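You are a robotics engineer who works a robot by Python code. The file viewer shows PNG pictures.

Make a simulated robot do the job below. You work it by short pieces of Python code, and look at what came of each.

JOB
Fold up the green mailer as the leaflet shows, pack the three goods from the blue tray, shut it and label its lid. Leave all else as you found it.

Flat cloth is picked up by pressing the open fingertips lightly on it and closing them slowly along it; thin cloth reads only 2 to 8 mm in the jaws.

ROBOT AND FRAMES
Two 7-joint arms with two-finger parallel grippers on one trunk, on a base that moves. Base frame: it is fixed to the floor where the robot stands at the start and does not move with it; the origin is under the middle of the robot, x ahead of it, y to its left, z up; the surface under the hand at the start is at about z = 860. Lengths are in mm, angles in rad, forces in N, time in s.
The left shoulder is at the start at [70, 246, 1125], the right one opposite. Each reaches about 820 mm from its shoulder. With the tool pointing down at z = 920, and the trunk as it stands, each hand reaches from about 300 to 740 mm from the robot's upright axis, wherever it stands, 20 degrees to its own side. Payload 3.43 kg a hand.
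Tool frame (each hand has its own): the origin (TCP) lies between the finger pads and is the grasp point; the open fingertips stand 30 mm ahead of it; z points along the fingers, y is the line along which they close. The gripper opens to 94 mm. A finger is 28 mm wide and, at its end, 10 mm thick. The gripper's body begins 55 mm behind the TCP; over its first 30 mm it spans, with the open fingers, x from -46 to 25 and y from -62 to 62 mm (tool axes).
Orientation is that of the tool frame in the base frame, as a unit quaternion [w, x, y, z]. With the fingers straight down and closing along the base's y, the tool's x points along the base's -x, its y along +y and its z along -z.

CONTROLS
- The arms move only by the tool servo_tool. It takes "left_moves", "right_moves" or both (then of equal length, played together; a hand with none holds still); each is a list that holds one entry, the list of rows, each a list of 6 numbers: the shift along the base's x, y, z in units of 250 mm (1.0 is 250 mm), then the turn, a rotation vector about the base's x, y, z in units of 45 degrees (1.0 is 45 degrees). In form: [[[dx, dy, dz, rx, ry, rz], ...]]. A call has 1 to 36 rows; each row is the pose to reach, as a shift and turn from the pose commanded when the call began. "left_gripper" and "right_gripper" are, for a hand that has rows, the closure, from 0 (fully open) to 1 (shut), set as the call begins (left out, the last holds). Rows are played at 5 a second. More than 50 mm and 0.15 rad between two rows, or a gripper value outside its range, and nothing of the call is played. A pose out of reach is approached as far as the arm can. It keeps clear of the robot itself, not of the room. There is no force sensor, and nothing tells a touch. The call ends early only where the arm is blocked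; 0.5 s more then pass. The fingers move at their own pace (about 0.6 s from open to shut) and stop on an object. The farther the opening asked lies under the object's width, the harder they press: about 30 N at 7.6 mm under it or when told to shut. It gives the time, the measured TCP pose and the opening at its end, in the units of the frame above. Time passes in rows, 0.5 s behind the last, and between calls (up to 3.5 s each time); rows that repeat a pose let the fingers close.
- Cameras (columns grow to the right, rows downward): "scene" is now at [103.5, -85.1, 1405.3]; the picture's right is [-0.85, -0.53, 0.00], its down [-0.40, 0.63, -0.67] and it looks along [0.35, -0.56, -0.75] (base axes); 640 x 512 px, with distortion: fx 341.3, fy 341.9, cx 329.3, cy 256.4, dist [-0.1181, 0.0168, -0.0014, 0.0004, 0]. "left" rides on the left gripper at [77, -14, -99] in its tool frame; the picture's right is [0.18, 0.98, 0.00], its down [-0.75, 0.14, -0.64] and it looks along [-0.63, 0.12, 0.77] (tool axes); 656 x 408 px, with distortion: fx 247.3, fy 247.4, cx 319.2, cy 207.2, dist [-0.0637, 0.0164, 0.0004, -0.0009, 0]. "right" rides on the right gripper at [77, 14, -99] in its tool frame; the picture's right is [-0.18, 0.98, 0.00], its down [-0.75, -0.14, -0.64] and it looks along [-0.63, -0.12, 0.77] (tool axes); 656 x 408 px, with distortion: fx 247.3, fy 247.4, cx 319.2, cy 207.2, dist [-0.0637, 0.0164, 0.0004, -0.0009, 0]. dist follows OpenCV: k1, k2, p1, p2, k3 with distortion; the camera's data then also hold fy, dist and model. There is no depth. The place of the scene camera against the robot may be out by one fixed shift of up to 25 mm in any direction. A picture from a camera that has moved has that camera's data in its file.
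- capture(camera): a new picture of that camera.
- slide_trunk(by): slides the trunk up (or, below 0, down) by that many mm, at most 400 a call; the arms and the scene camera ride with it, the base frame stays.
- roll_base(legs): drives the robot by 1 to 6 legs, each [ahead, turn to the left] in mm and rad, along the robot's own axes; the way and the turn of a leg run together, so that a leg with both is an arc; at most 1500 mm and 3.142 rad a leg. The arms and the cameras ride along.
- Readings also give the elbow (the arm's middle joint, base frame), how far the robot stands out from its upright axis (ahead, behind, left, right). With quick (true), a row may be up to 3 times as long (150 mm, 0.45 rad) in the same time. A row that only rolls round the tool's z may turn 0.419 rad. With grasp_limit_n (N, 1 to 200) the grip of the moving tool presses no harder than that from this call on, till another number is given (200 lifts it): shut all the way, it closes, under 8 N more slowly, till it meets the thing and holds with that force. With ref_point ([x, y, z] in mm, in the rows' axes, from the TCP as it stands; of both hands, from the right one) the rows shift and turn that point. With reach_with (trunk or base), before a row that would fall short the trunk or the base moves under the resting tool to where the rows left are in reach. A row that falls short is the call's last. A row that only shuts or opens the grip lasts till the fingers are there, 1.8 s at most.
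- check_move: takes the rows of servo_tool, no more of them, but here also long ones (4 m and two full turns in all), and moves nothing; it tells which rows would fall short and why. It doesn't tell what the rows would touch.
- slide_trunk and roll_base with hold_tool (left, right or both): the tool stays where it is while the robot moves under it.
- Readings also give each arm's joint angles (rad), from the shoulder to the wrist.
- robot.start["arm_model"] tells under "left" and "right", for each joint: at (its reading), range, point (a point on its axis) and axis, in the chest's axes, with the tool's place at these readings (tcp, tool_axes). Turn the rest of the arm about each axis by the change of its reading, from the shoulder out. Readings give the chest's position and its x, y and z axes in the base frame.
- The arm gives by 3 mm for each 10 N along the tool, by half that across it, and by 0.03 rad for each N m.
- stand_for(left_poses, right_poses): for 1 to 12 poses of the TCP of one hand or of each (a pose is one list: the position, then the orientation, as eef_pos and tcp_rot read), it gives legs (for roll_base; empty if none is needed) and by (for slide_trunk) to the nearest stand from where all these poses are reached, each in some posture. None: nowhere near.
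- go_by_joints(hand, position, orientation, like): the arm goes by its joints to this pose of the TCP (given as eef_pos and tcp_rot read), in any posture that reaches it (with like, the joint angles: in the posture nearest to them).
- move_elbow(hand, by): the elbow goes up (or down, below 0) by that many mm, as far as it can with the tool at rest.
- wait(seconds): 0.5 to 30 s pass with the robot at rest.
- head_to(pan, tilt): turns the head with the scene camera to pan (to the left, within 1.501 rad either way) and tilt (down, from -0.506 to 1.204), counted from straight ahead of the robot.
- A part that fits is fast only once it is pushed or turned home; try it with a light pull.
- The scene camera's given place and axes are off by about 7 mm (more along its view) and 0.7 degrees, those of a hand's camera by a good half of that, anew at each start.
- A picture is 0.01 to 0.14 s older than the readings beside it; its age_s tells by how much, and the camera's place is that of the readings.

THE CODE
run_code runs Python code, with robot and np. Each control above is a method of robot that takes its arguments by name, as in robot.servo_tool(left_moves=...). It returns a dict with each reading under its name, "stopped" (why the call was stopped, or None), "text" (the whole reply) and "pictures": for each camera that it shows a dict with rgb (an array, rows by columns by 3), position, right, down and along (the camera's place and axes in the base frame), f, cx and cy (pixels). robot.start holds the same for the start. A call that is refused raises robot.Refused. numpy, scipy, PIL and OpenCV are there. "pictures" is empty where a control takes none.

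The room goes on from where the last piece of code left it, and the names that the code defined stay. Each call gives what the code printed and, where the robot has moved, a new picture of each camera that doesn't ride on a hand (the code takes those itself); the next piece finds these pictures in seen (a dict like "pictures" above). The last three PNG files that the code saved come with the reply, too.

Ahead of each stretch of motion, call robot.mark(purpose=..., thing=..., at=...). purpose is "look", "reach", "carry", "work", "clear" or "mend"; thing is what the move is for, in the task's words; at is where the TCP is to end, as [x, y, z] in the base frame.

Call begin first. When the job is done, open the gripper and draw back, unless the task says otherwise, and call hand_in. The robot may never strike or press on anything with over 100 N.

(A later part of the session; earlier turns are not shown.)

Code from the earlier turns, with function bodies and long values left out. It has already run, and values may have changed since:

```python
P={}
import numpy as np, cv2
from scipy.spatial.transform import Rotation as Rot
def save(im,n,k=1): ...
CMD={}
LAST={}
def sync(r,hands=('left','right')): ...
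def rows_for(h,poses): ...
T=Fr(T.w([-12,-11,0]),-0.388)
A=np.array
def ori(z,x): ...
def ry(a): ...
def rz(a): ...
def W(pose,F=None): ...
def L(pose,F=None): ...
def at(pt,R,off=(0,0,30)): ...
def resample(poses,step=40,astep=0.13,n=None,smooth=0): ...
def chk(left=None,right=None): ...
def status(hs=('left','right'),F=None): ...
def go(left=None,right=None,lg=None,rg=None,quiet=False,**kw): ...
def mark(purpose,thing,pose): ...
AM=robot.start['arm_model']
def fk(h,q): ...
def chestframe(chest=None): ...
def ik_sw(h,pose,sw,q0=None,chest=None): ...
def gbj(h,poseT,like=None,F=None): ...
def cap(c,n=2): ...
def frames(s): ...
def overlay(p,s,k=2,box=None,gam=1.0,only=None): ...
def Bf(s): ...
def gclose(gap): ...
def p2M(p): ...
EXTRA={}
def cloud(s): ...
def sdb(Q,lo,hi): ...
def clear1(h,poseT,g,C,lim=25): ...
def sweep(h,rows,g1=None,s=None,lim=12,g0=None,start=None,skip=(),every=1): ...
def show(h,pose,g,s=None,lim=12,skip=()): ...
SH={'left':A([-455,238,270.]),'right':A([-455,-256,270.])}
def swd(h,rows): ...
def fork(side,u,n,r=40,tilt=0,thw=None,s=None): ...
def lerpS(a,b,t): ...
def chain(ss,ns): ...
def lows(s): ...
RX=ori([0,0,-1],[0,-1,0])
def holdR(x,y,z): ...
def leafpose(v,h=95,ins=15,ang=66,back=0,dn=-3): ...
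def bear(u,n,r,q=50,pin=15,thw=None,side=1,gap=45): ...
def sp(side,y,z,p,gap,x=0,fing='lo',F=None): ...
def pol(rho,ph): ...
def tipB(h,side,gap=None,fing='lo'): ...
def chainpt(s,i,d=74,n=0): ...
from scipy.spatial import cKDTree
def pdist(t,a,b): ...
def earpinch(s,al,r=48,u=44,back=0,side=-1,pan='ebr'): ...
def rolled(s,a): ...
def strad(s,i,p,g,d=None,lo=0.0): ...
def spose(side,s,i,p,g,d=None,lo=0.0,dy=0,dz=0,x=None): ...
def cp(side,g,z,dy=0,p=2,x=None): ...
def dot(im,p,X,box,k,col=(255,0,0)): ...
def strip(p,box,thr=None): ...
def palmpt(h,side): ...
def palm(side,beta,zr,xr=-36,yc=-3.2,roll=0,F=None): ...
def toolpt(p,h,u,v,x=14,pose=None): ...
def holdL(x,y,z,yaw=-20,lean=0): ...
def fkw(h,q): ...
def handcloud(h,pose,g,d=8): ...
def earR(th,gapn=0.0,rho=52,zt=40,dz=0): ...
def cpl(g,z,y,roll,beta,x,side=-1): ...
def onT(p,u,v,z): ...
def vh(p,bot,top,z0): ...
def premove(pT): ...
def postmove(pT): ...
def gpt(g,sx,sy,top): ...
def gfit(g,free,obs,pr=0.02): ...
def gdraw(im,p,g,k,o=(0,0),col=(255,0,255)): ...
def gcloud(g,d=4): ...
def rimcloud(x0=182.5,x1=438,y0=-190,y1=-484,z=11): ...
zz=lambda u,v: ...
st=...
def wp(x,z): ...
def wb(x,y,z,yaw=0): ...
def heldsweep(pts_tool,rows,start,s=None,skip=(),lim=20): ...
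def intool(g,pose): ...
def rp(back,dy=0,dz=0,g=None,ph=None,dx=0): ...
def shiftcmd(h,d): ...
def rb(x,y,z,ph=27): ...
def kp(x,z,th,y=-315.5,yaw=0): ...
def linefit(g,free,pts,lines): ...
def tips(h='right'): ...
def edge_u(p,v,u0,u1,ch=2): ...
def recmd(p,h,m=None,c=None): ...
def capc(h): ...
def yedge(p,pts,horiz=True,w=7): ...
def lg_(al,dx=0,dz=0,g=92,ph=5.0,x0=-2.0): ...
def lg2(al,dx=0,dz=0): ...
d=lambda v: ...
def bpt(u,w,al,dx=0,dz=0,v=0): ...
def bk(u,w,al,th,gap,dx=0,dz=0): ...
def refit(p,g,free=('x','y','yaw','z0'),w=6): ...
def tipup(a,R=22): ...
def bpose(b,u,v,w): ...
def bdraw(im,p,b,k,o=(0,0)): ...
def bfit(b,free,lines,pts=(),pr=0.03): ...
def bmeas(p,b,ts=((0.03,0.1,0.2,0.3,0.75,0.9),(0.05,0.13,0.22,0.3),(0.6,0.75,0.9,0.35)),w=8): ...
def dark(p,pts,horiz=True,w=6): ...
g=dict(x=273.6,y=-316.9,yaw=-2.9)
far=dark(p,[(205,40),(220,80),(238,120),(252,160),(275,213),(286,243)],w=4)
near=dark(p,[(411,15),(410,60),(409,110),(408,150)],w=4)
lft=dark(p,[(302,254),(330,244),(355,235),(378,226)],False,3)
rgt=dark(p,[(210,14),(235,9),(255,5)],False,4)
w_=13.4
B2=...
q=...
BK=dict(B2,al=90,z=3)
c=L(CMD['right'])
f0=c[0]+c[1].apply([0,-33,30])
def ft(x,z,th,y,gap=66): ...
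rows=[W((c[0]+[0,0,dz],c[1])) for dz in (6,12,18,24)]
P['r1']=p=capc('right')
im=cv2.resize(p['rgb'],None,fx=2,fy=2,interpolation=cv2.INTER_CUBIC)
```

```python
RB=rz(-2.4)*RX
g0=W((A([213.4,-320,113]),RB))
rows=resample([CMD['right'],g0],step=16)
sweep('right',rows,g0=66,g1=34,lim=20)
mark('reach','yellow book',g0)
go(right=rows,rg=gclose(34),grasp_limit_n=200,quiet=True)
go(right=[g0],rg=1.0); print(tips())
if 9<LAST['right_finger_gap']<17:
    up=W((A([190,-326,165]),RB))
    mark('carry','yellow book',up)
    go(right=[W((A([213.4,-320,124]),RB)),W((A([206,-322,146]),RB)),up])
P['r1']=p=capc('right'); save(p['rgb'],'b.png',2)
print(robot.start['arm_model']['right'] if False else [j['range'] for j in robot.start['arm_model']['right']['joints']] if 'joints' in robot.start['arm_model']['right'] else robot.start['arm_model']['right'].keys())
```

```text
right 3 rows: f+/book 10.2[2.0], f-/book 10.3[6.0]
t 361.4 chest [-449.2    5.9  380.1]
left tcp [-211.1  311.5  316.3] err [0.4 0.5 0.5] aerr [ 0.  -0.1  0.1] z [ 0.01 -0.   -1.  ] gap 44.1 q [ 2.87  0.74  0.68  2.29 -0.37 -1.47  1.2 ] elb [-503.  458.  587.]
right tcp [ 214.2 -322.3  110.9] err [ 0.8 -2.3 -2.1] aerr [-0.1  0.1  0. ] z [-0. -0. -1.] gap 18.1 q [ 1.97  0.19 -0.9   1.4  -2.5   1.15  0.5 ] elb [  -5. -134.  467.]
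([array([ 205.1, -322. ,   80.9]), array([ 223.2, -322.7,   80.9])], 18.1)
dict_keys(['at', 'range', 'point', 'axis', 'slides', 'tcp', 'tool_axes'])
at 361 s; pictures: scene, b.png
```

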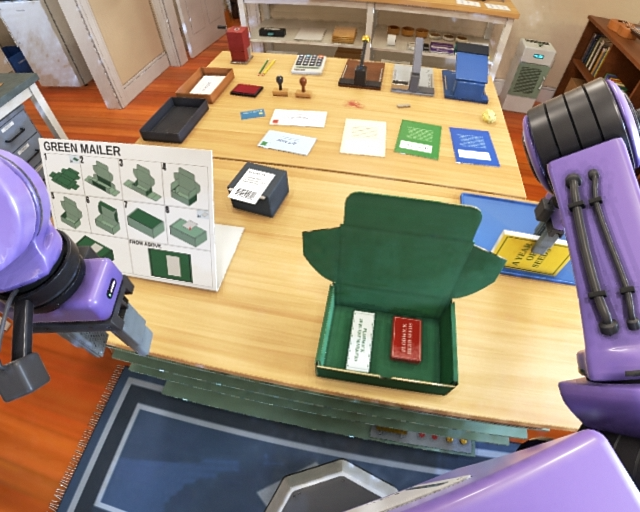

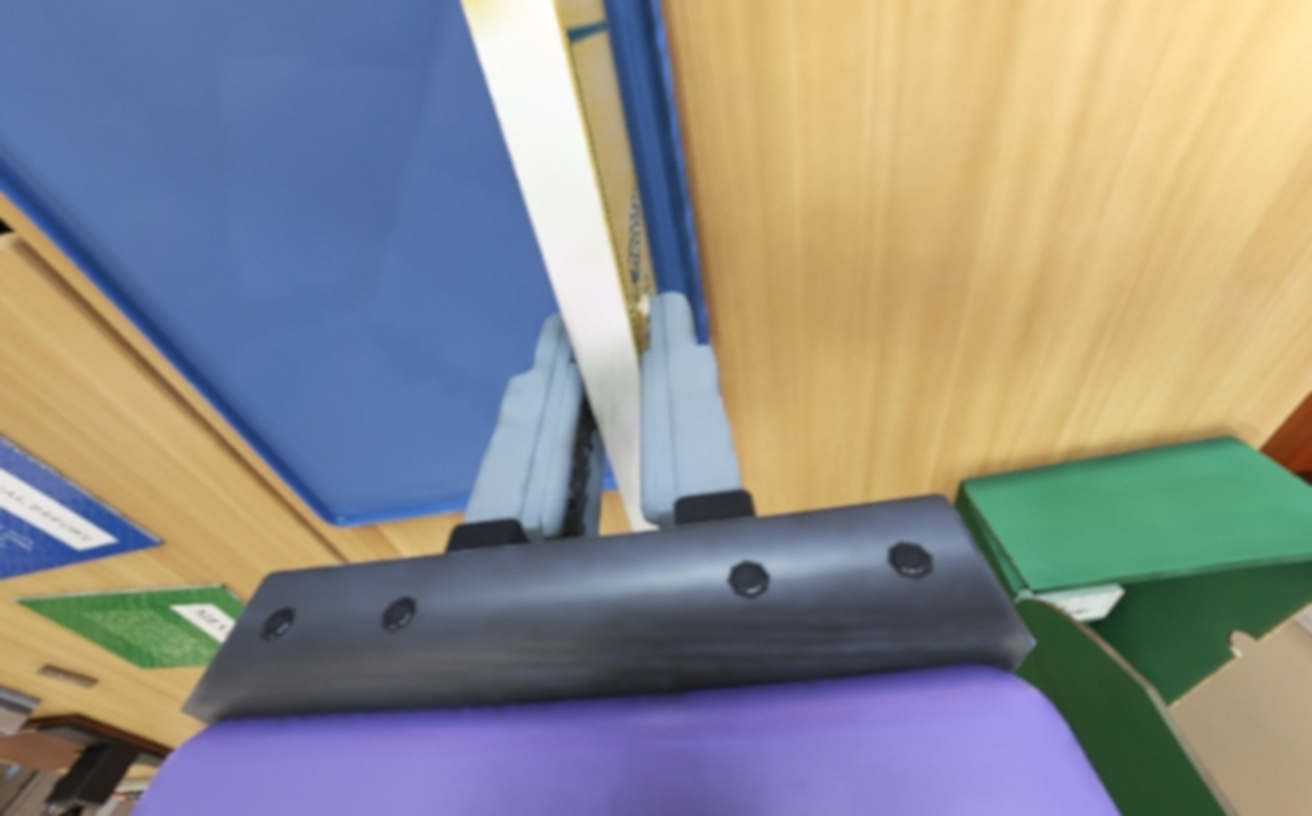

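```python
print('start in T',T.l([0,0,860]).round(), 'T yaw',T.yaw, 'now',T.l([-52.8,-422.6,860]).round())
B=Bf(st)
def flap_pose(s,h,beta=40,tip=(108,52)):
    k='d'+h[0]; g=1 if h=='left' else -1; F=frames(s)[k]; Rm=F[:3,:3]; b=np.radians(beta)
    z=Rm@A([-np.cos(b),-g*np.sin(b),0]); x=Rm@A([np.sin(b),-g*np.cos(b),0])
    return W(at((F@A([tip[0],g*tip[1],0,1]))[:3],ori(z,x)))
def tuck_pose(s,y=-30,depth=18):
    F=frames(s)['tk']; Rm=F[:3,:3]
    return W(at((F@A([68-depth,y,0,1]))[:3],ori(-Rm[:,0],-Rm[:,1])))
SH2={'left':A([-448,234,376.]),'right':A([-448,-258,376.])}
def swd2(h,p): q=L(p); w=q[0]+q[1].apply([0,0,-190]); return w.round(),int(np.linalg.norm(w-SH2[h]))
for nm,s in (('flat',dict(st,tk=54)),('97',dict(st,tk=54,dl=97,dr=97)),('in',dict(st,tk=54,dl=97,dr=97,lid=50,b=88))):
    for h in ('left','right'):
        p=flap_pose(s,h); print(nm,h,L(p)[0].round(),L(p)[1].apply([0,0,1]).round(2),swd2(h,p)); show(h,p,4,s,lim=30,skip=('d'+h[0],'book'))
for tk in (0,55,112):
    s=dict(st,tk=tk); p=tuck_pose(s); print(tk,L(p)[0].round(),L(p)[1].apply([0,0,1]).round(2),swd2('right',p)); show('right',p,4,s,lim=30,skip=('tk','book'))
```

```text
start in T [-562.  419.    0.] T yaw -0.388 now [-451.    8.    0.]
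flat left [ 65. 172. 207.] [-0.08 -0.64 -0.76] (array([ 79., 294., 351.]), 531)
clear
flat right [  67. -189.  207.] [-0.09  0.64 -0.76] (array([  83., -311.,  351.]), 534)
clear
97 left [ -5.  91. 214.] [ 0.55  0.08 -0.83] (array([-110.,   76.,  372.]), 373)
body/tk 24.7
97 right [  -4. -109.  214.] [ 0.55 -0.08 -0.83] (array([-109.,  -95.,  372.]), 376)
body/tk 24.7
in left [-97.  91. 112.] [ 1.    0.08 -0.04] (array([-286.,   75.,  119.]), 343)
f-/gl 16.9, f-/il 16.9, f-/sl 17.9, f-/efl 19.6, f-/f 20.8, f+/f 22.5, f+/il 23.1, f+/gl 23.1, body/tk 24.7, f+/sl 26.8, f+/efl 27.0, body/f 27.9
in right [ -96. -110.  112.] [ 1.   -0.07 -0.04] (array([-285.,  -96.,  119.]), 344)
f+/gr 16.9, f+/ir 16.9, f+/sr 17.9, f+/efr 19.6, f+/f 20.8, f-/f 22.5, f-/ir 23.1, f-/gr 23.1, body/tk 24.7, f-/sr 26.8, f-/efr 27.0, body/f 27.9
0 [ 77. -39. 309.] [-0.11 -0.   -0.99] (array([ 97., -38., 498.]), 600)
clear
55 [  8. -39. 282.] [ 0.75  0.   -0.66] (array([-135.,  -40.,  407.]), 382)
clear
112 [ -9. -39. 208.] [0.96 0.01 0.27] (array([-191.,  -40.,  156.]), 402)
clear
at 361 s; pictures: none, as the robot has not moved
```

```python
GH=L(CMD['right'])
bookT=A([bpose(BK,u,v,w) for u in np.linspace(0,110,15) for v in np.linspace(-85,85,22) for w in (0,13.4)]); BT=GH[1].inv().apply(bookT-GH[0])
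EXTRA.pop('book',None)
up=W((A([60,-330,212]),RX))
rows=[W((A([213.4,-320,123]),RB))]+resample([W((A([213.4,-320,123]),RB)),W((A([205,-321,160]),RB)),W((A([140,-328,205]),RX)),up],step=36,smooth=1)
sweep('right',rows,lim=40); heldsweep(BT,rows,CMD['right'],lim=50); print(swd('right',rows))
mark('carry','yellow book',up)
if go(right=rows) and LAST['right_finger_gap']>14:
    r=robot.roll_base(legs=[[-70,-(0.075+0.388)]],hold_tool='right'); print(r['text']); 
    c0=L(CMD['right']); sync(r); print(c0[0],L(CMD['right'])[0]); status()
```

```text
right 7 rows: clear
held: rim 9.5[1.5]
[511, 500, 478, 453, 426, 396, 367]
t 363.4 chest [-448.9    5.7  380.5]
left tcp [-210.9  311.3  316.2] err [0.6 0.4 0.4] aerr [ 0.  -0.1  0.1] z [ 0.01 -0.   -1.  ] gap 44.1 q [ 2.87  0.74  0.68  2.29 -0.37 -1.47  1.2 ] elb [-503.  458.  587.]
right tcp [  61.  -332.   209.6] err [ 1.  -2.  -2.4] aerr [-0.   0.2 -0.1] z [-0. -0. -1.] gap 18.1 q [ 2.41 -0.07 -1.06  2.08 -2.56  1.07  0.2 ] elb [-88. -95. 580.]
time_s: 367.1
left_eef_pos: [279.6, -346.9, 1175.6]
left_tcp_rot: [0.003, 0.234, 0.972, -0.002]
left_finger_gap: 44.1
left_joint angles: [2.878, 0.731, 0.67, 2.29, -0.365, -1.463, 1.19]
left_elbow: [152.6, -47.0, 1450.8]
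right_eef_pos: [294.9, -930.2, 1070.6]
right_tcp_rot: [0.0, -0.557, 0.83, -0.002]
right_finger_gap: 18.1
right_joint angles: [2.25, -0.339, -0.775, 1.672, -2.592, 1.272, 0.454]
right_elbow: [149.0, -661.5, 1393.7]
trunk travel left (down, up): [-815.0, 25.0]
robot x, y, heading: [-103.0, -420.5, -0.252]
stands out: [565.0, 272.0, 503.0, 495.0]
chest position: [-100.0, -421.8, 1240.6]
chest axes: [[0.9675, -0.2529, -0.0001], [0.2529, 0.9675, 0.0], [0.0, 0.0, 1.0]]
head pan, tilt: [-0.279, 0.922]
cut short: leg 1
[  60. -330.  212.] [  62.78848046 -330.30936099  210.6       ]
left tcp [-172.1  203.8  315.6] err [0. 0. 0.] aerr [0. 0. 0.] z [ 0.01 -0.   -1.  ] gap 44.1 q [ 2.88  0.73  0.67  2.29 -0.36 -1.46  1.19] elb [-403.  433.  591.]
right tcp [  62.8 -330.3  210.6] err [0. 0. 0.] aerr [0. 0. 0.] z [ 0. -0. -1.] gap 18.1 q [ 2.25 -0.34 -0.78  1.67 -2.59  1.27  0.45] elb [-174. -137.  534.]
at 367 s; pictures: scene
```

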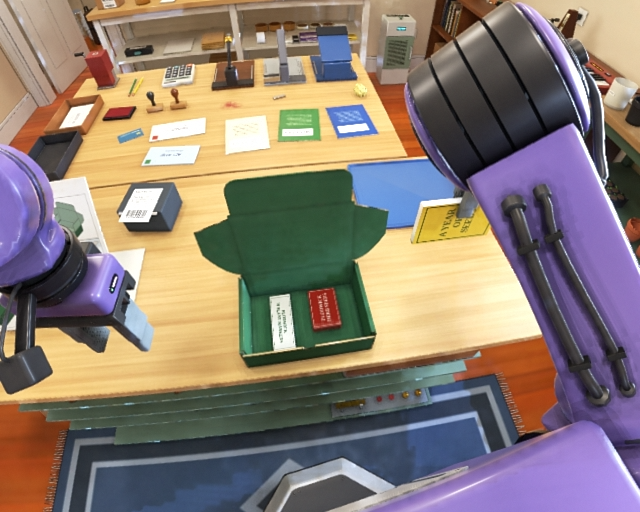

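```python
def upd_sh():
    c,C=chestframe()
    for h in ('left','right'): SH[h]=T.l(c+C@A(AM[h]['point'][1]))
    print({h:SH[h].round() for h in SH},'axis',T.l(c).round())
upd_sh()
CAL_=None
ps=P['s']=cap('scene'); save(overlay(ps,st,4,(180,150,420,380)),'a.png')
B=Bf(st); YP=2.0
def bookpose(al,xp,zp,y=YP):
    "hand pose with the book's low cover-side edge at B(xp,zp), leaning toward the robot at al"
    R=ry(-(90-al))*RX; return W(at([xp,y,zp],R,(0,6.7,110)),B)
c=L(CMD['right'])
hov=bookpose(62,52,62)
way=[CMD['right'],W((A([-30,-312,214]),ry(-8)*RX)),bookpose(72,15,108,-170),bookpose(66,30,108,-30),bookpose(63,45,90),hov]
rows=resample(way,step=40,smooth=2)
sweep('right',rows,lim=30); heldsweep(BT,rows,CMD['right'],lim=30); print(swd('right',rows)); chk(right=rows)
print(BT[:,2].min(),BT[:,2].max(),BT[:,1].min(),BT[:,1].max())
```

```text
{'left': array([-458.,  244.,  375.]), 'right': array([-393., -244.,  375.])} axis [-495.   -9.  381.]
right 11 rows: clear
held: ir 15.4[10.7], gr 15.4[10.7], sr 18.9[10.7], ebr 20.1[10.7], b 20.5[14.0], lid 22.4[14.0], il 26.6[14.0], gl 26.7[14.0]
[416, 368, 331, 312, 303, 301, 307, 319, 336, 356, 367]
right hand would fall short: row 8, 9, 10, 11 (row 8: joint 1, 5 at its end (1 is at the shoulder); short by 40.0 mm and 0.035 rad; another posture of the arm reaches the last pose; with reach_with the robot looks for a place from which the rows are in reach)
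-1.4210854715202007e-14 110.00000000000001 -6.7481762923081225 6.722631287439685
at 367 s; pictures: scene, a.png
```

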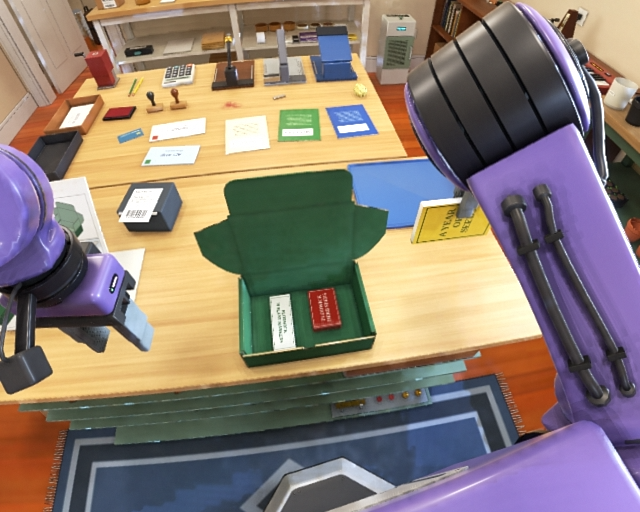

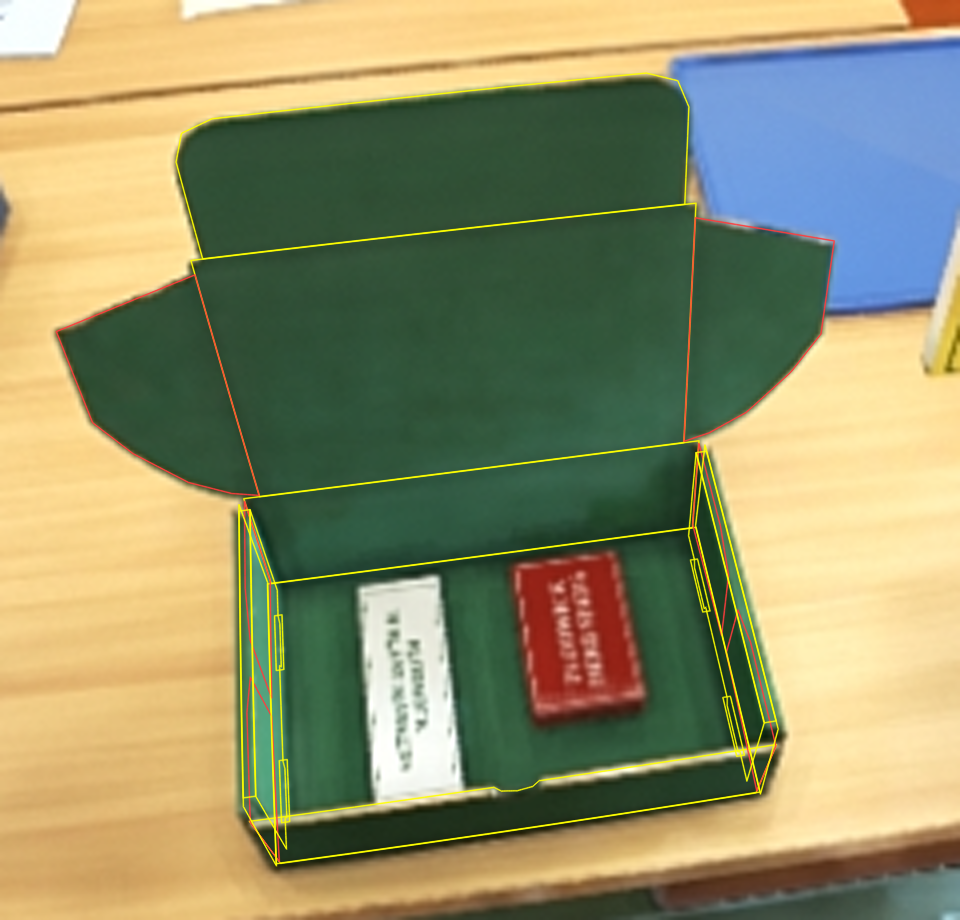

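```python
def fkT(h,q):
    c,C=chestframe(); a,b,pts=fk(h,q); return L((C@a+c,Rot.from_matrix(C@b))),[T.l(C@p+c) for p in pts]
def jpath(h,q0,q1,held=None,n=24,s=None,g=18,verbose=False):
    C=cloud(s or st); Tr={k:cKDTree(v) for k,v in C.items()}; best={}; P0=fkT(h,q0)[0][0]; P1=fkT(h,q1)[0][0]; dev=0; zmin=1e9
    for t in np.linspace(0,1,n):
        p,pts=fkT(h,q0+(q1-q0)*t); d=P1-P0; tt=np.clip((p[0]-P0)@d/max(d@d,1e-6),0,1); dev=max(dev,np.linalg.norm(p[0]-P0-d*tt))
        for k,v in clear1(h,p,g,C,60).items():
            if v<best.get(k,(99,))[0]: best[k]=(v,t)
        if held is not None:
            X=p[0]+p[1].apply(held); zmin=min(zmin,X[:,2].min())
            for k,tr in Tr.items():
                v=tr.query(X,distance_upper_bound=80)[0].min()
                if v<best.get(('held',k),(80,))[0]: best[('held',k)]=(v,t)
        if verbose: print(round(t,2),p[0].round(),p[1].apply([0,0,1]).round(2),p[1].apply([1,0,0]).round(2),pts[3].round())
    print('dev',round(dev),'held zmin',round(zmin),', '.join(f'{a}/{b} {d:.0f}[{t:.2f}]' for (a,b),(d,t) in sorted(best.items(),key=lambda kv:kv[1][0])[:6]))
q0=A(LAST['right_joint angles'])
cands={'same':CMD['right'],'near':W((A([-60,-312,214]),ry(-10)*RX)),'mid':bookpose(70,0,115,-200),'over':bookpose(66,20,115,-20)}
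for nm,ps_ in cands.items():
    for sw in (60,30):
        q1,e,e2,el=ik_sw('right',ps_,sw,q0=[2.2,0.9,0.3,2.0,-0.8,-1.2,-1.0]); print(nm,sw,q1.round(2),round(e,1),round(e2,2),el.round()); jpath('right',q0,q1,BT)
```

```text
same 60 [ 2.6   0.6   0.06  1.67 -0.35 -1.16 -1.  ] 0.0 0.0 [-225. -386.  565.]
dev 135 held zmin 75 held/dr 62[1.00], held/rim 68[0.78]
same 30 [ 2.44  1.    0.5   1.67 -0.72 -1.51 -0.63] 0.0 0.0 [-235. -461.  487.]
dev 123 held zmin 36 held/rim 27[0.74], held/dr 62[1.00]
near 60 [ 0.62  1.78  2.56  2.33 -1.07 -1.6  -0.31] 6.8 0.84 [-360. -529.  424.]
dev 418 held zmin -213 f-/table -111[0.30], f+/table -103[0.26], cam/table -76[0.35], body/table -58[0.30], body/f -32[0.52], wrist/sr -30[0.39]
near 30 [ 0.63  1.74  2.56  2.32 -1.06 -1.66 -0.27] 3.2 0.37 [-354. -530.  415.]
dev 419 held zmin -214 f-/table -112[0.30], f+/table -104[0.26], cam/table -75[0.35], body/table -58[0.30], body/f -32[0.52], wrist/sr -31[0.39]
mid 60 [ 2.96  0.71  0.19  2.44 -1.18 -0.89 -0.08] 5.2 0.2 [-300. -417.  589.]
dev 47 held zmin 49 held/dr 2[0.83], held/sr 22[0.91], held/gr 22[0.91], held/ir 25[0.91], held/ebr 26[0.91], held/lid 34[0.87]
mid 30 [ 2.88  1.02  0.3   2.46 -1.25 -1.21  0.03] 0.0 0.0 [-294. -475.  521.]
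dev 79 held zmin 14 held/dr 12[0.74], held/sr 15[0.91], held/gr 15[0.91], held/ebr 18[0.87], held/ir 18[0.91], held/b 30[0.83]
over 60 [ 2.61  0.22  0.71  2.19 -1.1  -0.88  0.36] 0.0 0.0 [-224. -266.  611.]
dev 115 held zmin 7 body/lid -15[0.61], body/dr -15[0.52], body/tk -13[0.65], f+/dr -7[0.48], f-/dr -7[0.65], f-/lid -7[0.65]
over 30 [ 2.21  0.53  1.05  2.19 -1.25 -1.4   0.57] 0.0 0.0 [-159. -339.  518.]
dev 174 held zmin -77 body/dr -15[0.48], body/lid -10[0.52], f+/ebr -7[0.52], f+/sr -7[0.52], f-/ebr -7[0.52], f-/gr -7[0.57]
at 367 s; pictures: none, as the robot has not moved
```

```python
for nm,ps_ in {'a':W((A([0,-325,240]),ry(-10)*RX)),'b':W((A([10,-330,235]),ry(-20)*RX)),'c':W((A([-10,-310,250]),ry(-15)*RX))}.items():
    for sw in (60,45):
        q1,e,e2,el=ik_sw('right',ps_,sw,q0=[2.6,0.6,0.06,1.9,-0.4,-1.1,-1.0]); print(nm,sw,q1.round(2),round(e,1),round(e2,2),el.round()); jpath('right',q0,q1,BT)
tg=W((A([0,-325,240]),ry(-10)*RX)); q1,*_=ik_sw('right',tg,55,q0=[2.6,0.6,0.06,1.9,-0.4,-1.1,-1.0]); jpath('right',q0,q1,BT,n=9,verbose=True)
q=q1
for p_ in resample([tg,bookpose(70,15,112,-170),bookpose(66,30,108,-30),bookpose(63,45,90),hov,bookpose(60,60,20)],step=60,astep=0.2,smooth=1):
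    q,e,e2,el=ik_sw('right',p_,40,q0=q); print(L(p_)[0].round(),q.round(2),round(e,1),round(e2,2),el.round())
```

```text
a 60 [ 2.96  0.49 -0.17  2.05 -0.42 -0.85 -1.06] 3.2 0.13 [-300. -374.  618.]
dev 116 held zmin 93 held/dr 63[0.00]
a 45 [ 2.96  0.96  0.07  2.03 -0.82 -1.27 -0.6 ] 8.7 0.12 [-303. -469.  535.]
dev 99 held zmin 86 held/dr 63[0.00]
b 60 [ 2.96  0.35 -0.27  2.14 -0.36 -0.49 -1.3 ] 4.0 0.29 [-302. -340.  634.]
dev 108 held zmin 93 held/dr 62[1.00]
b 45 [ 2.96  1.32  0.21  2.11 -1.16 -1.47 -0.38] 11.7 0.52 [-314. -515.  445.]
dev 90 held zmin 66 held/dr 59[1.00], held/rim 62[0.52]
c 60 [ 2.96  1.18  0.22  2.13 -0.99 -1.48 -0.35] 13.1 0.63 [-309. -501.  483.]
dev 81 held zmin 72 held/dr 49[1.00], held/rim 71[0.48]
c 45 [ 2.96  1.28  0.26  2.14 -1.01 -1.56 -0.32] 8.7 0.48 [-312. -510.  460.]
dev 83 held zmin 66 held/dr 50[0.96], held/rim 64[0.48]
0.0 [  62. -331.  204.] [ 0. -0. -1.] [-0. -1.  0.] [-174. -138.  534.]
0.12 [  98. -342.  210.] [ 0.27  0.06 -0.96] [ 0.09 -1.   -0.04] [-180. -168.  557.]
0.25 [ 127. -359.  225.] [ 0.5   0.05 -0.87] [ 0.1 -1.   0. ] [-189. -199.  577.]
0.38 [ 140. -382.  241.] [ 0.63 -0.04 -0.77] [ 0.02 -1.    0.07] [-203. -231.  594.]
0.5 [ 136. -404.  250.] [ 0.67 -0.16 -0.72] [-0.1  -0.99  0.13] [-219. -263.  607.]
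0.62 [ 117. -414.  248.] [ 0.62 -0.25 -0.75] [-0.19 -0.97  0.16] [-238. -295.  616.]
0.75 [  85. -405.  239.] [ 0.5  -0.26 -0.83] [-0.22 -0.96  0.17] [-259. -326.  619.]
0.88 [  47. -373.  233.] [ 0.34 -0.17 -0.93] [-0.16 -0.98  0.13] [-279. -356.  618.]
1.0 [   3. -324.  238.] [ 0.16 -0.   -0.99] [-0. -1.  0.] [-300. -385.  612.]
dev 113 held zmin 94 held/dr 63[0.00]
[ -18. -271.  232.] [ 2.96  0.95  0.13  2.21 -0.98 -1.17 -0.39] 2.3 0.07 [-303. -467.  538.]
[ -36. -217.  223.] [ 2.88  0.85  0.25  2.33 -1.11 -1.05 -0.16] 0.0 0.0 [-287. -444.  558.]
[ -44. -160.  218.] [ 2.69  0.77  0.49  2.36 -1.22 -1.07  0.11] 0.0 0.0 [-250. -418.  559.]
[ -45. -103.  214.] [ 2.5   0.64  0.71  2.3  -1.25 -1.13  0.32] 0.0 0.0 [-211. -379.  557.]
[-41. -46. 208.] [ 2.35  0.49  0.87  2.2  -1.27 -1.2   0.48] 0.0 0.0 [-176. -332.  548.]
[-29.  -7. 176.] [ 2.16  0.38  0.95  2.1  -1.43 -1.27  0.64] 0.0 0.0 [-143. -296.  514.]
[-22.  -7. 119.] [ 1.95  0.37  0.94  2.06 -1.66 -1.32  0.76] 0.0 0.0 [-120. -291.  463.]
at 367 s; pictures: none, as the robot has not moved
```

```python
tg=W((A([22,-325,205]),ry(-10)*RX)); q1,e,e2,el=ik_sw('right',tg,52,q0=[2.6,0.6,0.06,1.9,-0.4,-1.1,-1.0]); print(q1.round(2),e,el.round()); jpath('right',q0,q1,BT,n=30)
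q=q1
for p_ in resample([tg,bookpose(68,15,102,-200),bookpose(63,30,102,-30),bookpose(62,45,85),hov,bookpose(60,60,20)],step=60,astep=0.2,smooth=1):
    q,e,e2,el=ik_sw('right',p_,40,q0=q); print(L(p_)[0].round(),q.round(2),round(e,1),round(e2,2),el.round())
```

```text
[ 2.84  0.73 -0.04  1.99 -0.74 -0.93 -0.82] 1.4991961288495238e-12 [-277. -425.  571.]
dev 96 held zmin 82 held/dr 59[1.00]
[  -9. -276.  206.] [ 2.91  0.89  0.07  2.21 -1.07 -1.   -0.42] 0.0 0.0 [-294. -457.  546.]
[ -37. -225.  206.] [ 2.88  0.86  0.18  2.37 -1.26 -0.98 -0.12] 0.0 0.0 [-287. -448.  553.]
[ -50. -168.  206.] [ 2.7   0.79  0.43  2.42 -1.37 -1.04  0.2 ] 0.0 0.0 [-254. -425.  555.]
[ -49. -110.  204.] [ 2.49  0.67  0.69  2.36 -1.38 -1.13  0.41] 0.0 0.0 [-210. -386.  551.]
[-46. -52. 201.] [ 2.33  0.51  0.87  2.25 -1.37 -1.22  0.56] 0.0 0.0 [-175. -338.  542.]
[-31.  -7. 176.] [ 2.16  0.38  0.95  2.11 -1.44 -1.28  0.65] 0.0 0.0 [-143. -296.  514.]
[-22.  -7. 119.] [ 1.95  0.37  0.94  2.06 -1.66 -1.32  0.76] 0.0 0.0 [-120. -291.  463.]
at 367 s; pictures: none, as the robot has not moved
```

```python
mark('carry','yellow book',tg)
gbj('right',L(tg),like=q1)
P['r']=p=capc('right'); save(overlay(p,st,2),'b.png')
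way=[CMD['right'],bookpose(68,15,102,-200),bookpose(63,30,102,-30),bookpose(62,45,85),hov]
rows=resample(way,step=40,smooth=2)
sweep('right',rows,lim=30); heldsweep(BT,rows,CMD['right'],lim=30); print(swd('right',rows)); chk(right=rows+[bookpose(60,60,20)])
```

```text
Traceback (most recent call last):
  File "code242", line 2, in <module>
    gbj('right',L(tg),like=q1)
    ~~~^^^^^^^^^^^^^^^^^^^^^^^
  File "code17", line 5, in gbj
    r=robot.go_by_joints(**kw); LAST.update(r); CMD[h]=w; print(r['stopped'],r['time_s']); status()
Refused: it found no way there; nothing moved
at 367 s; pictures: scene
```

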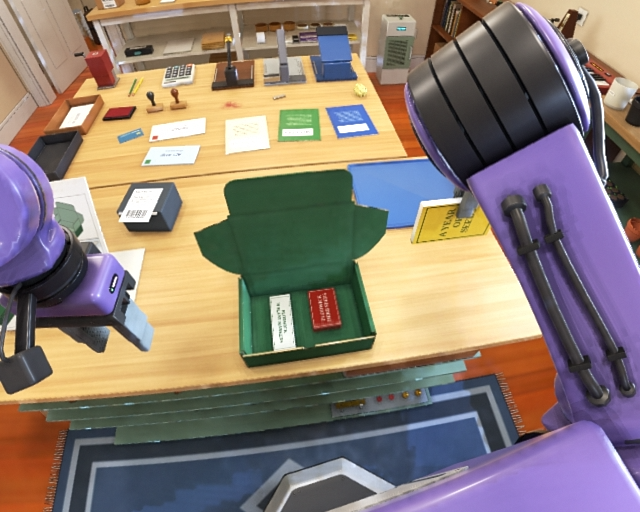

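```python
def carry(th1,th2,x1=-20,z1=190):
    way=[CMD['right'],W((A([x1+40,-325,z1+10]),ry(-(90-(th1+90)/2))*RX)),W((A([x1-20,-290,z1]),ry(-(90-th1))*RX)),bookpose(th1,25,105,-150),bookpose(th2,40,102,-20),bookpose(60,50,80),hov]
    return resample(way,step=42,astep=0.14,smooth=2)
for th1,th2 in ((60,60),(50,52),(40,48),(30,45)):
    rows=carry(th1,th2); print(th1,th2,len(rows)); heldsweep(BT,rows,CMD['right'],lim=30); chk(right=rows+[bookpose(60,60,20)])
```

```text
60 60 11
held: gr 9.5[11.0], ir 9.6[11.0], sr 13.2[10.7], ebr 14.4[11.0], b 20.5[14.0], lid 22.3[13.5], il 26.7[14.0], gl 26.8[14.0], dr 29.0[11.5]
every row is in reach
50 52 13
held: gr 11.8[12.8], ir 11.8[12.8], sr 15.1[12.8], ebr 16.5[12.8], b 20.5[16.0], lid 22.3[15.2], il 26.6[16.0], gl 26.7[16.0], dr 27.3[6.5]
right hand would fall short: row 6, 7, 8, 9, 10, 11 (row 6: joint 4 at its end (1 is at the shoulder); short by 40.0 mm and 0.052 rad; another posture of the arm reaches the last pose; with reach_with the robot looks for a place from which the rows are in reach)
40 48 14
held: gr 12.7[13.8], ir 12.7[13.8], sr 15.5[13.5], ebr 17.4[13.5], dr 17.7[7.3], b 20.4[17.0], lid 22.2[16.0], il 26.6[17.0], gl 26.7[17.0]
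right hand would fall short: row 6, 7, 8, 9, 10, 11, 12, 13, 14 (row 6: joint 4 at its end (1 is at the shoulder); short by 21.0 mm and 0.087 rad; another posture of the arm reaches the last pose; with reach_with the robot looks for a place from which the rows are in reach)
30 45 16
held: dr 9.5[8.5], gr 14.6[15.2], ir 14.6[15.2], sr 16.8[15.0], ebr 19.3[15.2], b 20.4[19.0], lid 22.2[17.8], il 26.5[19.0], gl 26.6[19.0]
right hand would fall short: row 7, 8, 9, 10, 11, 12, 13, 14, 15 (row 7: joint 1, 4, 5 at its end (1 is at the shoulder); short by 26.0 mm and 0.14 rad; another posture of the arm reaches the last pose; with reach_with the robot looks for a place from which the rows are in reach)
at 367 s; pictures: scene
```

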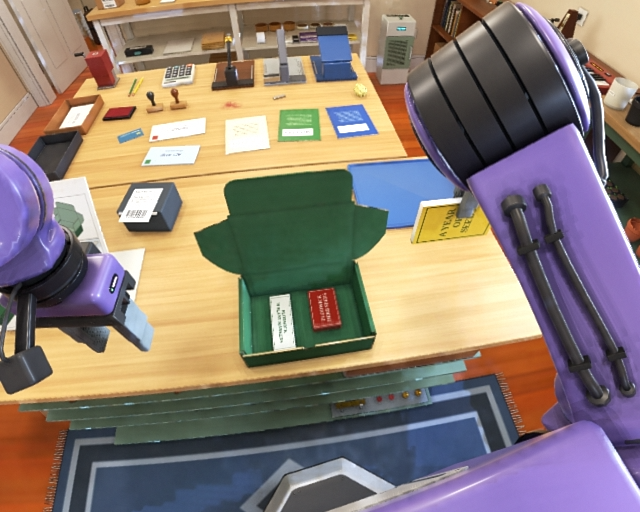

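```python
hov=bookpose(60,55,52)
way=[CMD['right'],W((A([20,-325,205]),ry(-15)*RX)),W((A([-40,-290,200]),ry(-30)*RX)),bookpose(60,25,108,-150),bookpose(60,36,110,-35),bookpose(60,44,100,YP),hov]
rows=resample(way,step=38,astep=0.13,smooth=1)
def lay(al,e,th,xp=60,zp=19.7,gap=94):
    "book's top edge on the near pad, e from its tip"
    a=np.radians(al); return W(at([xp-110*np.cos(a),YP,zp+110*np.sin(a)],ry(-(90-th))*RX,(0,gap/2,30-e)),B)
down=[bookpose(60,59,34),bookpose(60,60,20)]+[lay(a,e,th) for a,e,th in ((39,24,60),(32,21,61),(25,18,63),(18,15,66),(12,12,69),(7,8,72),(4,4,74))]
sweep('right',rows,lim=30); heldsweep(BT,rows,CMD['right'],lim=30); print(swd('right',rows))
t=robot.check_move(right_moves=[rows_for('right',rows+down)])['text']; print(t)
if 'every row' in t:
    mark('carry','yellow book',down[1])
    go(right=rows)
    P['r']=p=capc('right'); save(overlay(p,st,2),'b.png')
```

```text
right 13 rows: clear
held: b 16.9[16.0], gr 19.8[12.5], ir 19.8[12.5], lid 22.0[13.8], sr 23.5[12.2], ebr 24.7[12.5], il 26.4[16.0], gl 26.4[16.0], ebl 29.9[16.0]
[419, 373, 322, 278, 253, 250, 253, 264, 281, 304, 329, 354, 364]
right hand would fall short: row 6 (row 6: joint 1, 4 at its end (1 is at the shoulder); short by 13.0 mm and 0.0 rad; another posture of the arm reaches the last pose; with reach_with the robot looks for a place from which the rows are in reach)
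at 367 s; pictures: scene
```

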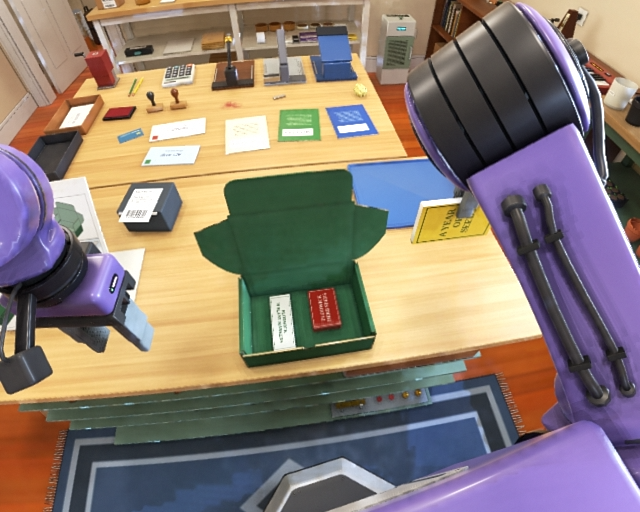

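```python
res={}
for i,(x1,th1,x2,th2,xp,th3) in enumerate(((40,68,-15,64,45,64),(40,62,-15,66,42,70),(50,60,-10,60,50,62),(30,75,-20,68,40,68),(60,52,-10,62,45,68))):
    way=[CMD['right'],W((A([x1,-325,200]),ry(-(90-th1))*RX)),W((A([x2,-290,200]),ry(-(90-th2))*RX)),bookpose(th3,xp,106,-170),bookpose(62,48,108,-35),bookpose(60,50,100,YP),hov]
    rows=resample(way,step=38,astep=0.13,smooth=1); res[i]=rows
    print(i,len(rows),min(swd('right',rows))); heldsweep(BT,rows,CMD['right'],lim=25); print(robot.check_move(right_moves=[rows_for('right',rows+down)])['text'][:150])
```

```text
0 13 287
held: b 16.9[16.0], gr 18.4[12.5], ir 18.4[12.5], dr 19.4[6.2], lid 20.0[13.5], sr 21.9[12.2], ebr 23.4[12.5]
right hand would fall short: row 8, 9, 10, 11, 12, 13, 14, 15, 16, 17, 18, 19, 20, 21, 22 (row 8: the arm would meet the robot's body; short by 20.0 m
1 14 303
held: b 16.9[17.0], gr 19.1[13.5], ir 19.1[13.5], lid 20.0[14.5], dr 21.3[7.0], sr 22.5[13.3], ebr 24.1[13.5]
right hand would fall short: row 8, 10, 11, 12, 13, 14, 15, 16, 17, 18, 19, 20, 21, 22, 23 (row 8: the arm would meet the robot's body; short by 6.0 m
2 14 281
held: dr 9.6[7.3], b 16.9[17.0], gr 18.4[13.5], ir 18.4[13.5], lid 19.7[8.5], sr 21.8[13.3], ebr 23.4[13.5]
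right hand would fall short: row 10, 11, 12, 13, 14, 15, 16, 17, 18, 19, 20, 21, 22, 23 (row 10: the arm would meet the robot's body; short by 33.0 mm
3 12 298
held: b 16.9[15.0], gr 18.3[11.5], ir 18.3[11.5], lid 20.1[12.5], sr 21.8[11.2], ebr 23.3[11.5]
right hand would fall short: row 7, 8, 9, 10, 11, 12, 13, 14, 15, 16, 17, 18, 19, 20, 21 (row 7: the arm would meet the robot's body; short by 17.0 mm
4 15 295
held: dr 12.0[8.0], b 16.9[18.0], gr 18.5[14.5], ir 18.5[14.5], lid 20.0[15.5], sr 22.0[14.2], ebr 23.5[14.5]
right hand would fall short: row 15 (row 15: the arm would meet the robot's body; short by 25.0 mm and 0.0 rad; another posture of the arm reaches the
at 367 s; pictures: scene
```

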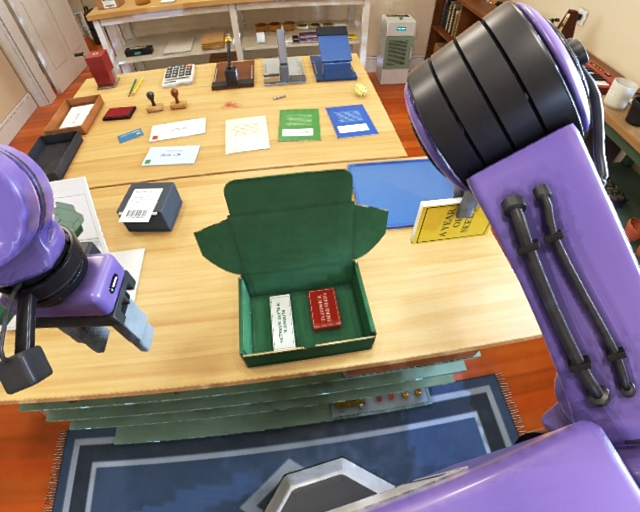

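```python
q0=A(LAST['right_joint angles']); done=False
for pos,th,sw in (((30,-330,215),85,42),((45,-335,225),90,45),((62,-335,230),90,50),((62,-335,240),90,35),((80,-345,240),90,60),((80,-345,260),90,25)):
    tg=W((A(pos,float),ry(-(90-th))*RX)); q1,e,e2,el=ik_sw('right',tg,sw,q0=[2.6,0.6,0.06,1.9,-0.4,-1.1,-1.0]); print(pos,sw,q1.round(2),round(e,1),el.round()); jpath('right',q0,q1,BT,n=20)
    if e>1: continue
    mark('carry','yellow book',tg)
    try:
        gbj('right',L(tg),like=q1); done=True; break
    except robot.Refused as ex: print('refused',ex)
if done: P['r']=p=capc('right'); save(overlay(p,st,2),'b.png')
```

```text
(30, -330, 215) 42 [ 2.77  0.88  0.12  1.88 -0.72 -1.22 -0.73] 0.0 [-270. -451.  538.]
dev 106 held zmin 75 held/dr 63[0.00], held/rim 70[0.74]
refused it found no way there; nothing moved
(45, -335, 225) 45 [ 2.67  0.82  0.18  1.74 -0.55 -1.34 -0.79] 0.0 [-250. -436.  540.]
dev 122 held zmin 77 held/dr 63[0.00], held/rim 68[0.74]
refused it found no way there; nothing moved
(62, -335, 230) 50 [ 2.63  0.74  0.17  1.66 -0.46 -1.32 -0.86] 0.0 [-237. -417.  549.]
dev 133 held zmin 82 held/dr 63[0.00], held/rim 74[0.79]
refused it found no way there; nothing moved
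(62, -335, 240) 35 [ 2.56  0.94  0.4   1.65 -0.61 -1.53 -0.68] 0.0 [-242. -453.  510.]
dev 124 held zmin 66 held/rim 57[0.21], held/dr 63[0.00]
refused it found no way there; nothing moved
(80, -345, 240) 60 [ 2.6   0.61  0.08  1.56 -0.29 -1.28 -1.02] 0.0 [-225. -387.  564.]
dev 132 held zmin 88 held/dr 63[0.00]
refused it found no way there; nothing moved
(80, -345, 260) 25 [ 2.39  1.03  0.69  1.54 -0.64 -1.74 -0.59] 0.0 [-233. -463.  480.]
dev 139 held zmin 44 held/rim 33[0.21], held/dr 61[0.05]
refused it found no way there; nothing moved
at 367 s; pictures: scene
```

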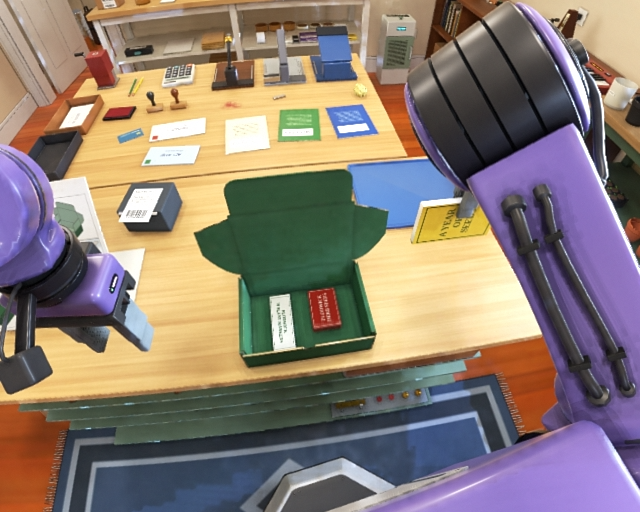

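```python
mark('carry','yellow book',CMD['right'])
r=robot.move_elbow(hand='right',by=70); LAST.update(r); print(r['stopped'],[l for l in r['text'].split('\n') if 'elbow' in l or 'short' in l]); status()
for i,rows in res.items():
    print(i,robot.check_move(right_moves=[rows_for('right',rows+down)])['text'][:170])
```

```text
None ['left_elbow: [151.9, -46.6, 1449.8]', 'right_elbow: [115.9, -704.0, 1432.8]']
left tcp [-171.5  204.7  320.1] err [0.6 0.9 4.5] aerr [-0.   0.1 -0.1] z [ 0. -0. -1.] gap 44.1 q [ 2.89  0.73  0.67  2.28 -0.35 -1.48  1.19] elb [-404.  434.  590.]
right tcp [  61.2 -330.5  214.8] err [-1.5 -0.2  4.2] aerr [-0.2 -0.   0.1] z [ 0.   -0.01 -1.  ] gap 18.1 q [ 2.41 -0.16 -0.56  1.67 -2.86  1.11  0.69] elb [-188. -189.  573.]
0 right hand would fall short: row 8, 10, 11, 12, 13, 14, 15, 16, 17, 18, 19, 20, 21, 22 (row 8: the arm would meet the robot's body; short by 9.0 mm and 0.0 rad; another p
1 right hand would fall short: row 8, 10, 11, 12, 13, 14, 15, 16, 17, 18, 19, 20, 21, 22, 23 (row 8: the arm would meet the robot's body; short by 13.0 mm and 0.0 rad; anot
2 every row is in reach
3 right hand would fall short: row 7, 8, 9, 10, 11, 12, 13, 14, 15, 16, 17, 18, 19, 20, 21 (row 7: the arm would meet the robot's body; short by 18.0 mm and 0.0 rad; anothe
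4 right hand would fall short: row 15 (row 15: the arm would meet the robot's body; short by 24.0 mm and 0.0 rad; another posture of the arm reaches the last pose; with rea
at 368 s; pictures: scene
```

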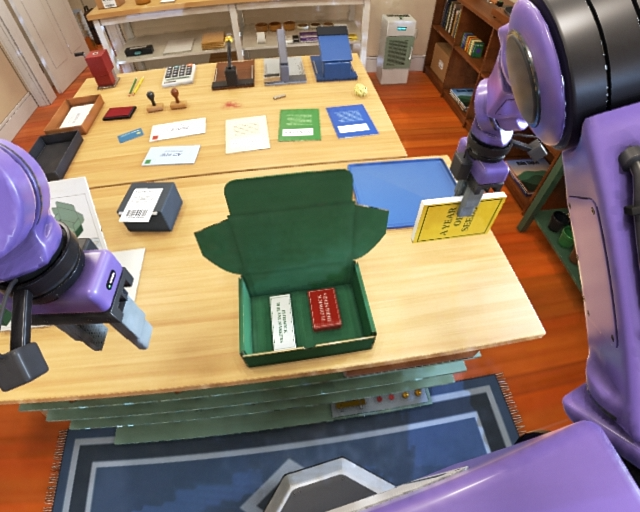

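```python
shiftcmd('left',[0,0.5,4.5]); shiftcmd('right',[-1,0,4.5]); upd_sh()
q0=A(LAST['right_joint angles']); done=False
for pos,th,sw in (((25,-325,208),82,50),((45,-335,225),90,55),((62,-335,230),90,65)):
    tg=W((A(pos,float),ry(-(90-th))*RX)); q1,e,e2,el=ik_sw('right',tg,sw,q0=[2.6,0.6,0.06,1.9,-0.4,-1.1,-1.0]); print(pos,sw,q1.round(2),round(e,1),el.round()); jpath('right',q0,q1,BT,n=20)
    if e>1: continue
    mark('carry','yellow book',tg)
    try:
        gbj('right',L(tg),like=q1); done=True; break
    except robot.Refused as ex: print('refused',ex)
if done: P['r']=p=capc('right'); save(overlay(p,st,2),'b.png')
```

```text
{'left': array([-458.,  244.,  374.]), 'right': array([-393., -244.,  374.])} axis [-495.   -9.  380.]
(25, -325, 208) 50 [ 2.82  0.76  0.    1.95 -0.71 -1.01 -0.81] 0.0 [-273. -430.  564.]
dev 99 held zmin 91 held/dr 58[0.05]
refused it found no way there; nothing moved
(45, -335, 225) 55 [ 2.7   0.68  0.06  1.74 -0.43 -1.22 -0.92] 0.0 [-246. -407.  565.]
dev 135 held zmin 93 held/dr 57[0.05]
refused it found no way there; nothing moved
(62, -335, 230) 65 [ 2.65  0.54 -0.01  1.66 -0.24 -1.17 -1.07] 0.0 [-231. -373.  579.]
dev 145 held zmin 94 held/dr 56[0.05]
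refused it found no way there; nothing moved
at 368 s; pictures: scene
```

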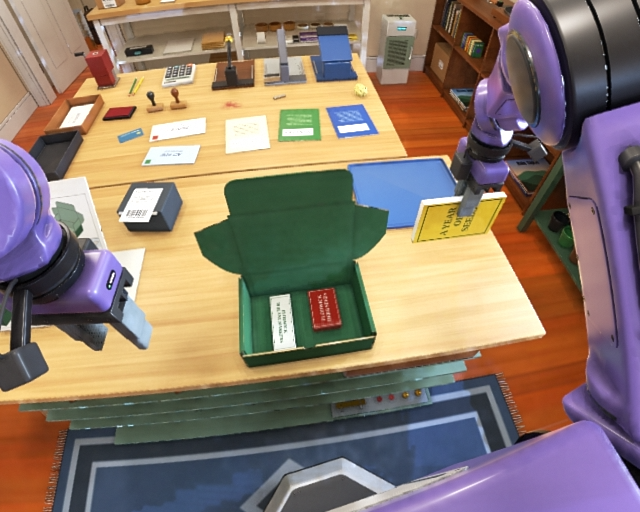

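```python
res={}
for i,(x1,th1,x2,th2,xp,th3) in enumerate(((50,60,-20,60,40,62),(50,60,-25,60,36,60),(45,60,-20,58,40,58),(50,55,-20,58,40,62),(55,55,-15,56,42,58))):
    way=[CMD['right'],W((A([x1,-325,200]),ry(-(90-th1))*RX)),W((A([x2,-290,200]),ry(-(90-th2))*RX)),bookpose(th3,xp,106,-175),bookpose(60,46,108,-35),bookpose(60,50,100,YP),hov]
    rows=resample(way,step=36,astep=0.13,smooth=1); res[i]=rows
    print(i,len(rows),min(swd('right',rows))); heldsweep(BT,rows,CMD['right'],lim=22); print(robot.check_move(right_moves=[rows_for('right',rows+down)])['text'][:150])
```

```text
0 15 270
held: b 16.9[18.0], dr 18.5[7.5], gr 19.5[14.5], ir 19.5[14.5], lid 20.2[15.5]
every row is in reach
1 15 259
held: b 16.9[18.0], gr 19.4[14.5], ir 19.4[14.5], lid 20.2[15.5]
every row is in reach
2 15 256
held: b 16.9[18.0], dr 17.1[7.5], gr 19.4[14.5], ir 19.4[14.5], lid 20.2[15.5]
every row is in reach
3 16 268
held: dr 16.4[8.2], b 16.9[19.0], gr 19.8[15.5], ir 19.8[15.5], lid 20.2[16.5]
every row is in reach
4 16 257
held: dr 10.9[8.2], b 16.9[19.0], gr 19.7[15.5], ir 19.7[15.5], lid 20.2[16.5]
every row is in reach
at 368 s; pictures: scene
```

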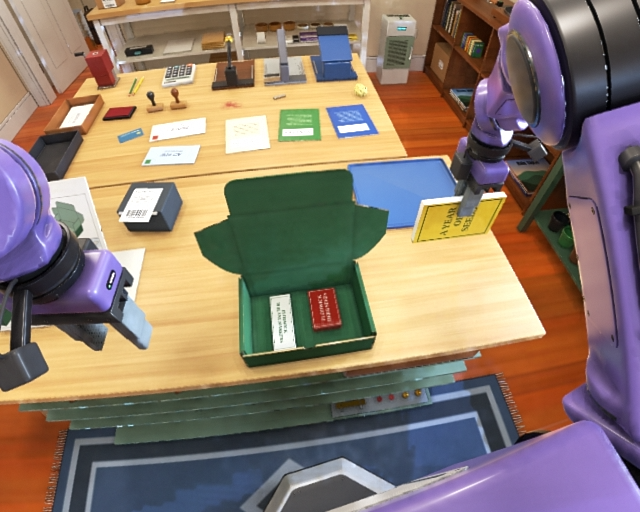

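```python
rows=res[0]; sweep('right',rows,lim=30)
mark('carry','yellow book',down[1])
go(right=rows)
P['r']=p=capc('right'); save(overlay(p,st,2),'b.png')
```

```text
right 15 rows: clear
t 372.1 chest [-495.3   -9.   381.1]
left tcp [-171.8  204.5  320.2] err [0.3 0.2 0.1] aerr [ 0.  -0.1 -0.1] z [ 0.01 -0.   -1.  ] gap 44.1 q [ 2.89  0.73  0.67  2.28 -0.35 -1.48  1.19] elb [-403.  433.  589.]
right tcp [-27.4  -9.2 151.2] err [-0.1 -2.   0.6] aerr [-0.1  0.1  0.1] z [ 0.5   0.   -0.87] gap 18.1 q [ 2.55 -0.18  0.54  2.1  -1.44 -0.54  0.67] elb [-225. -155.  595.]
at 372 s; pictures: scene, b.png
```

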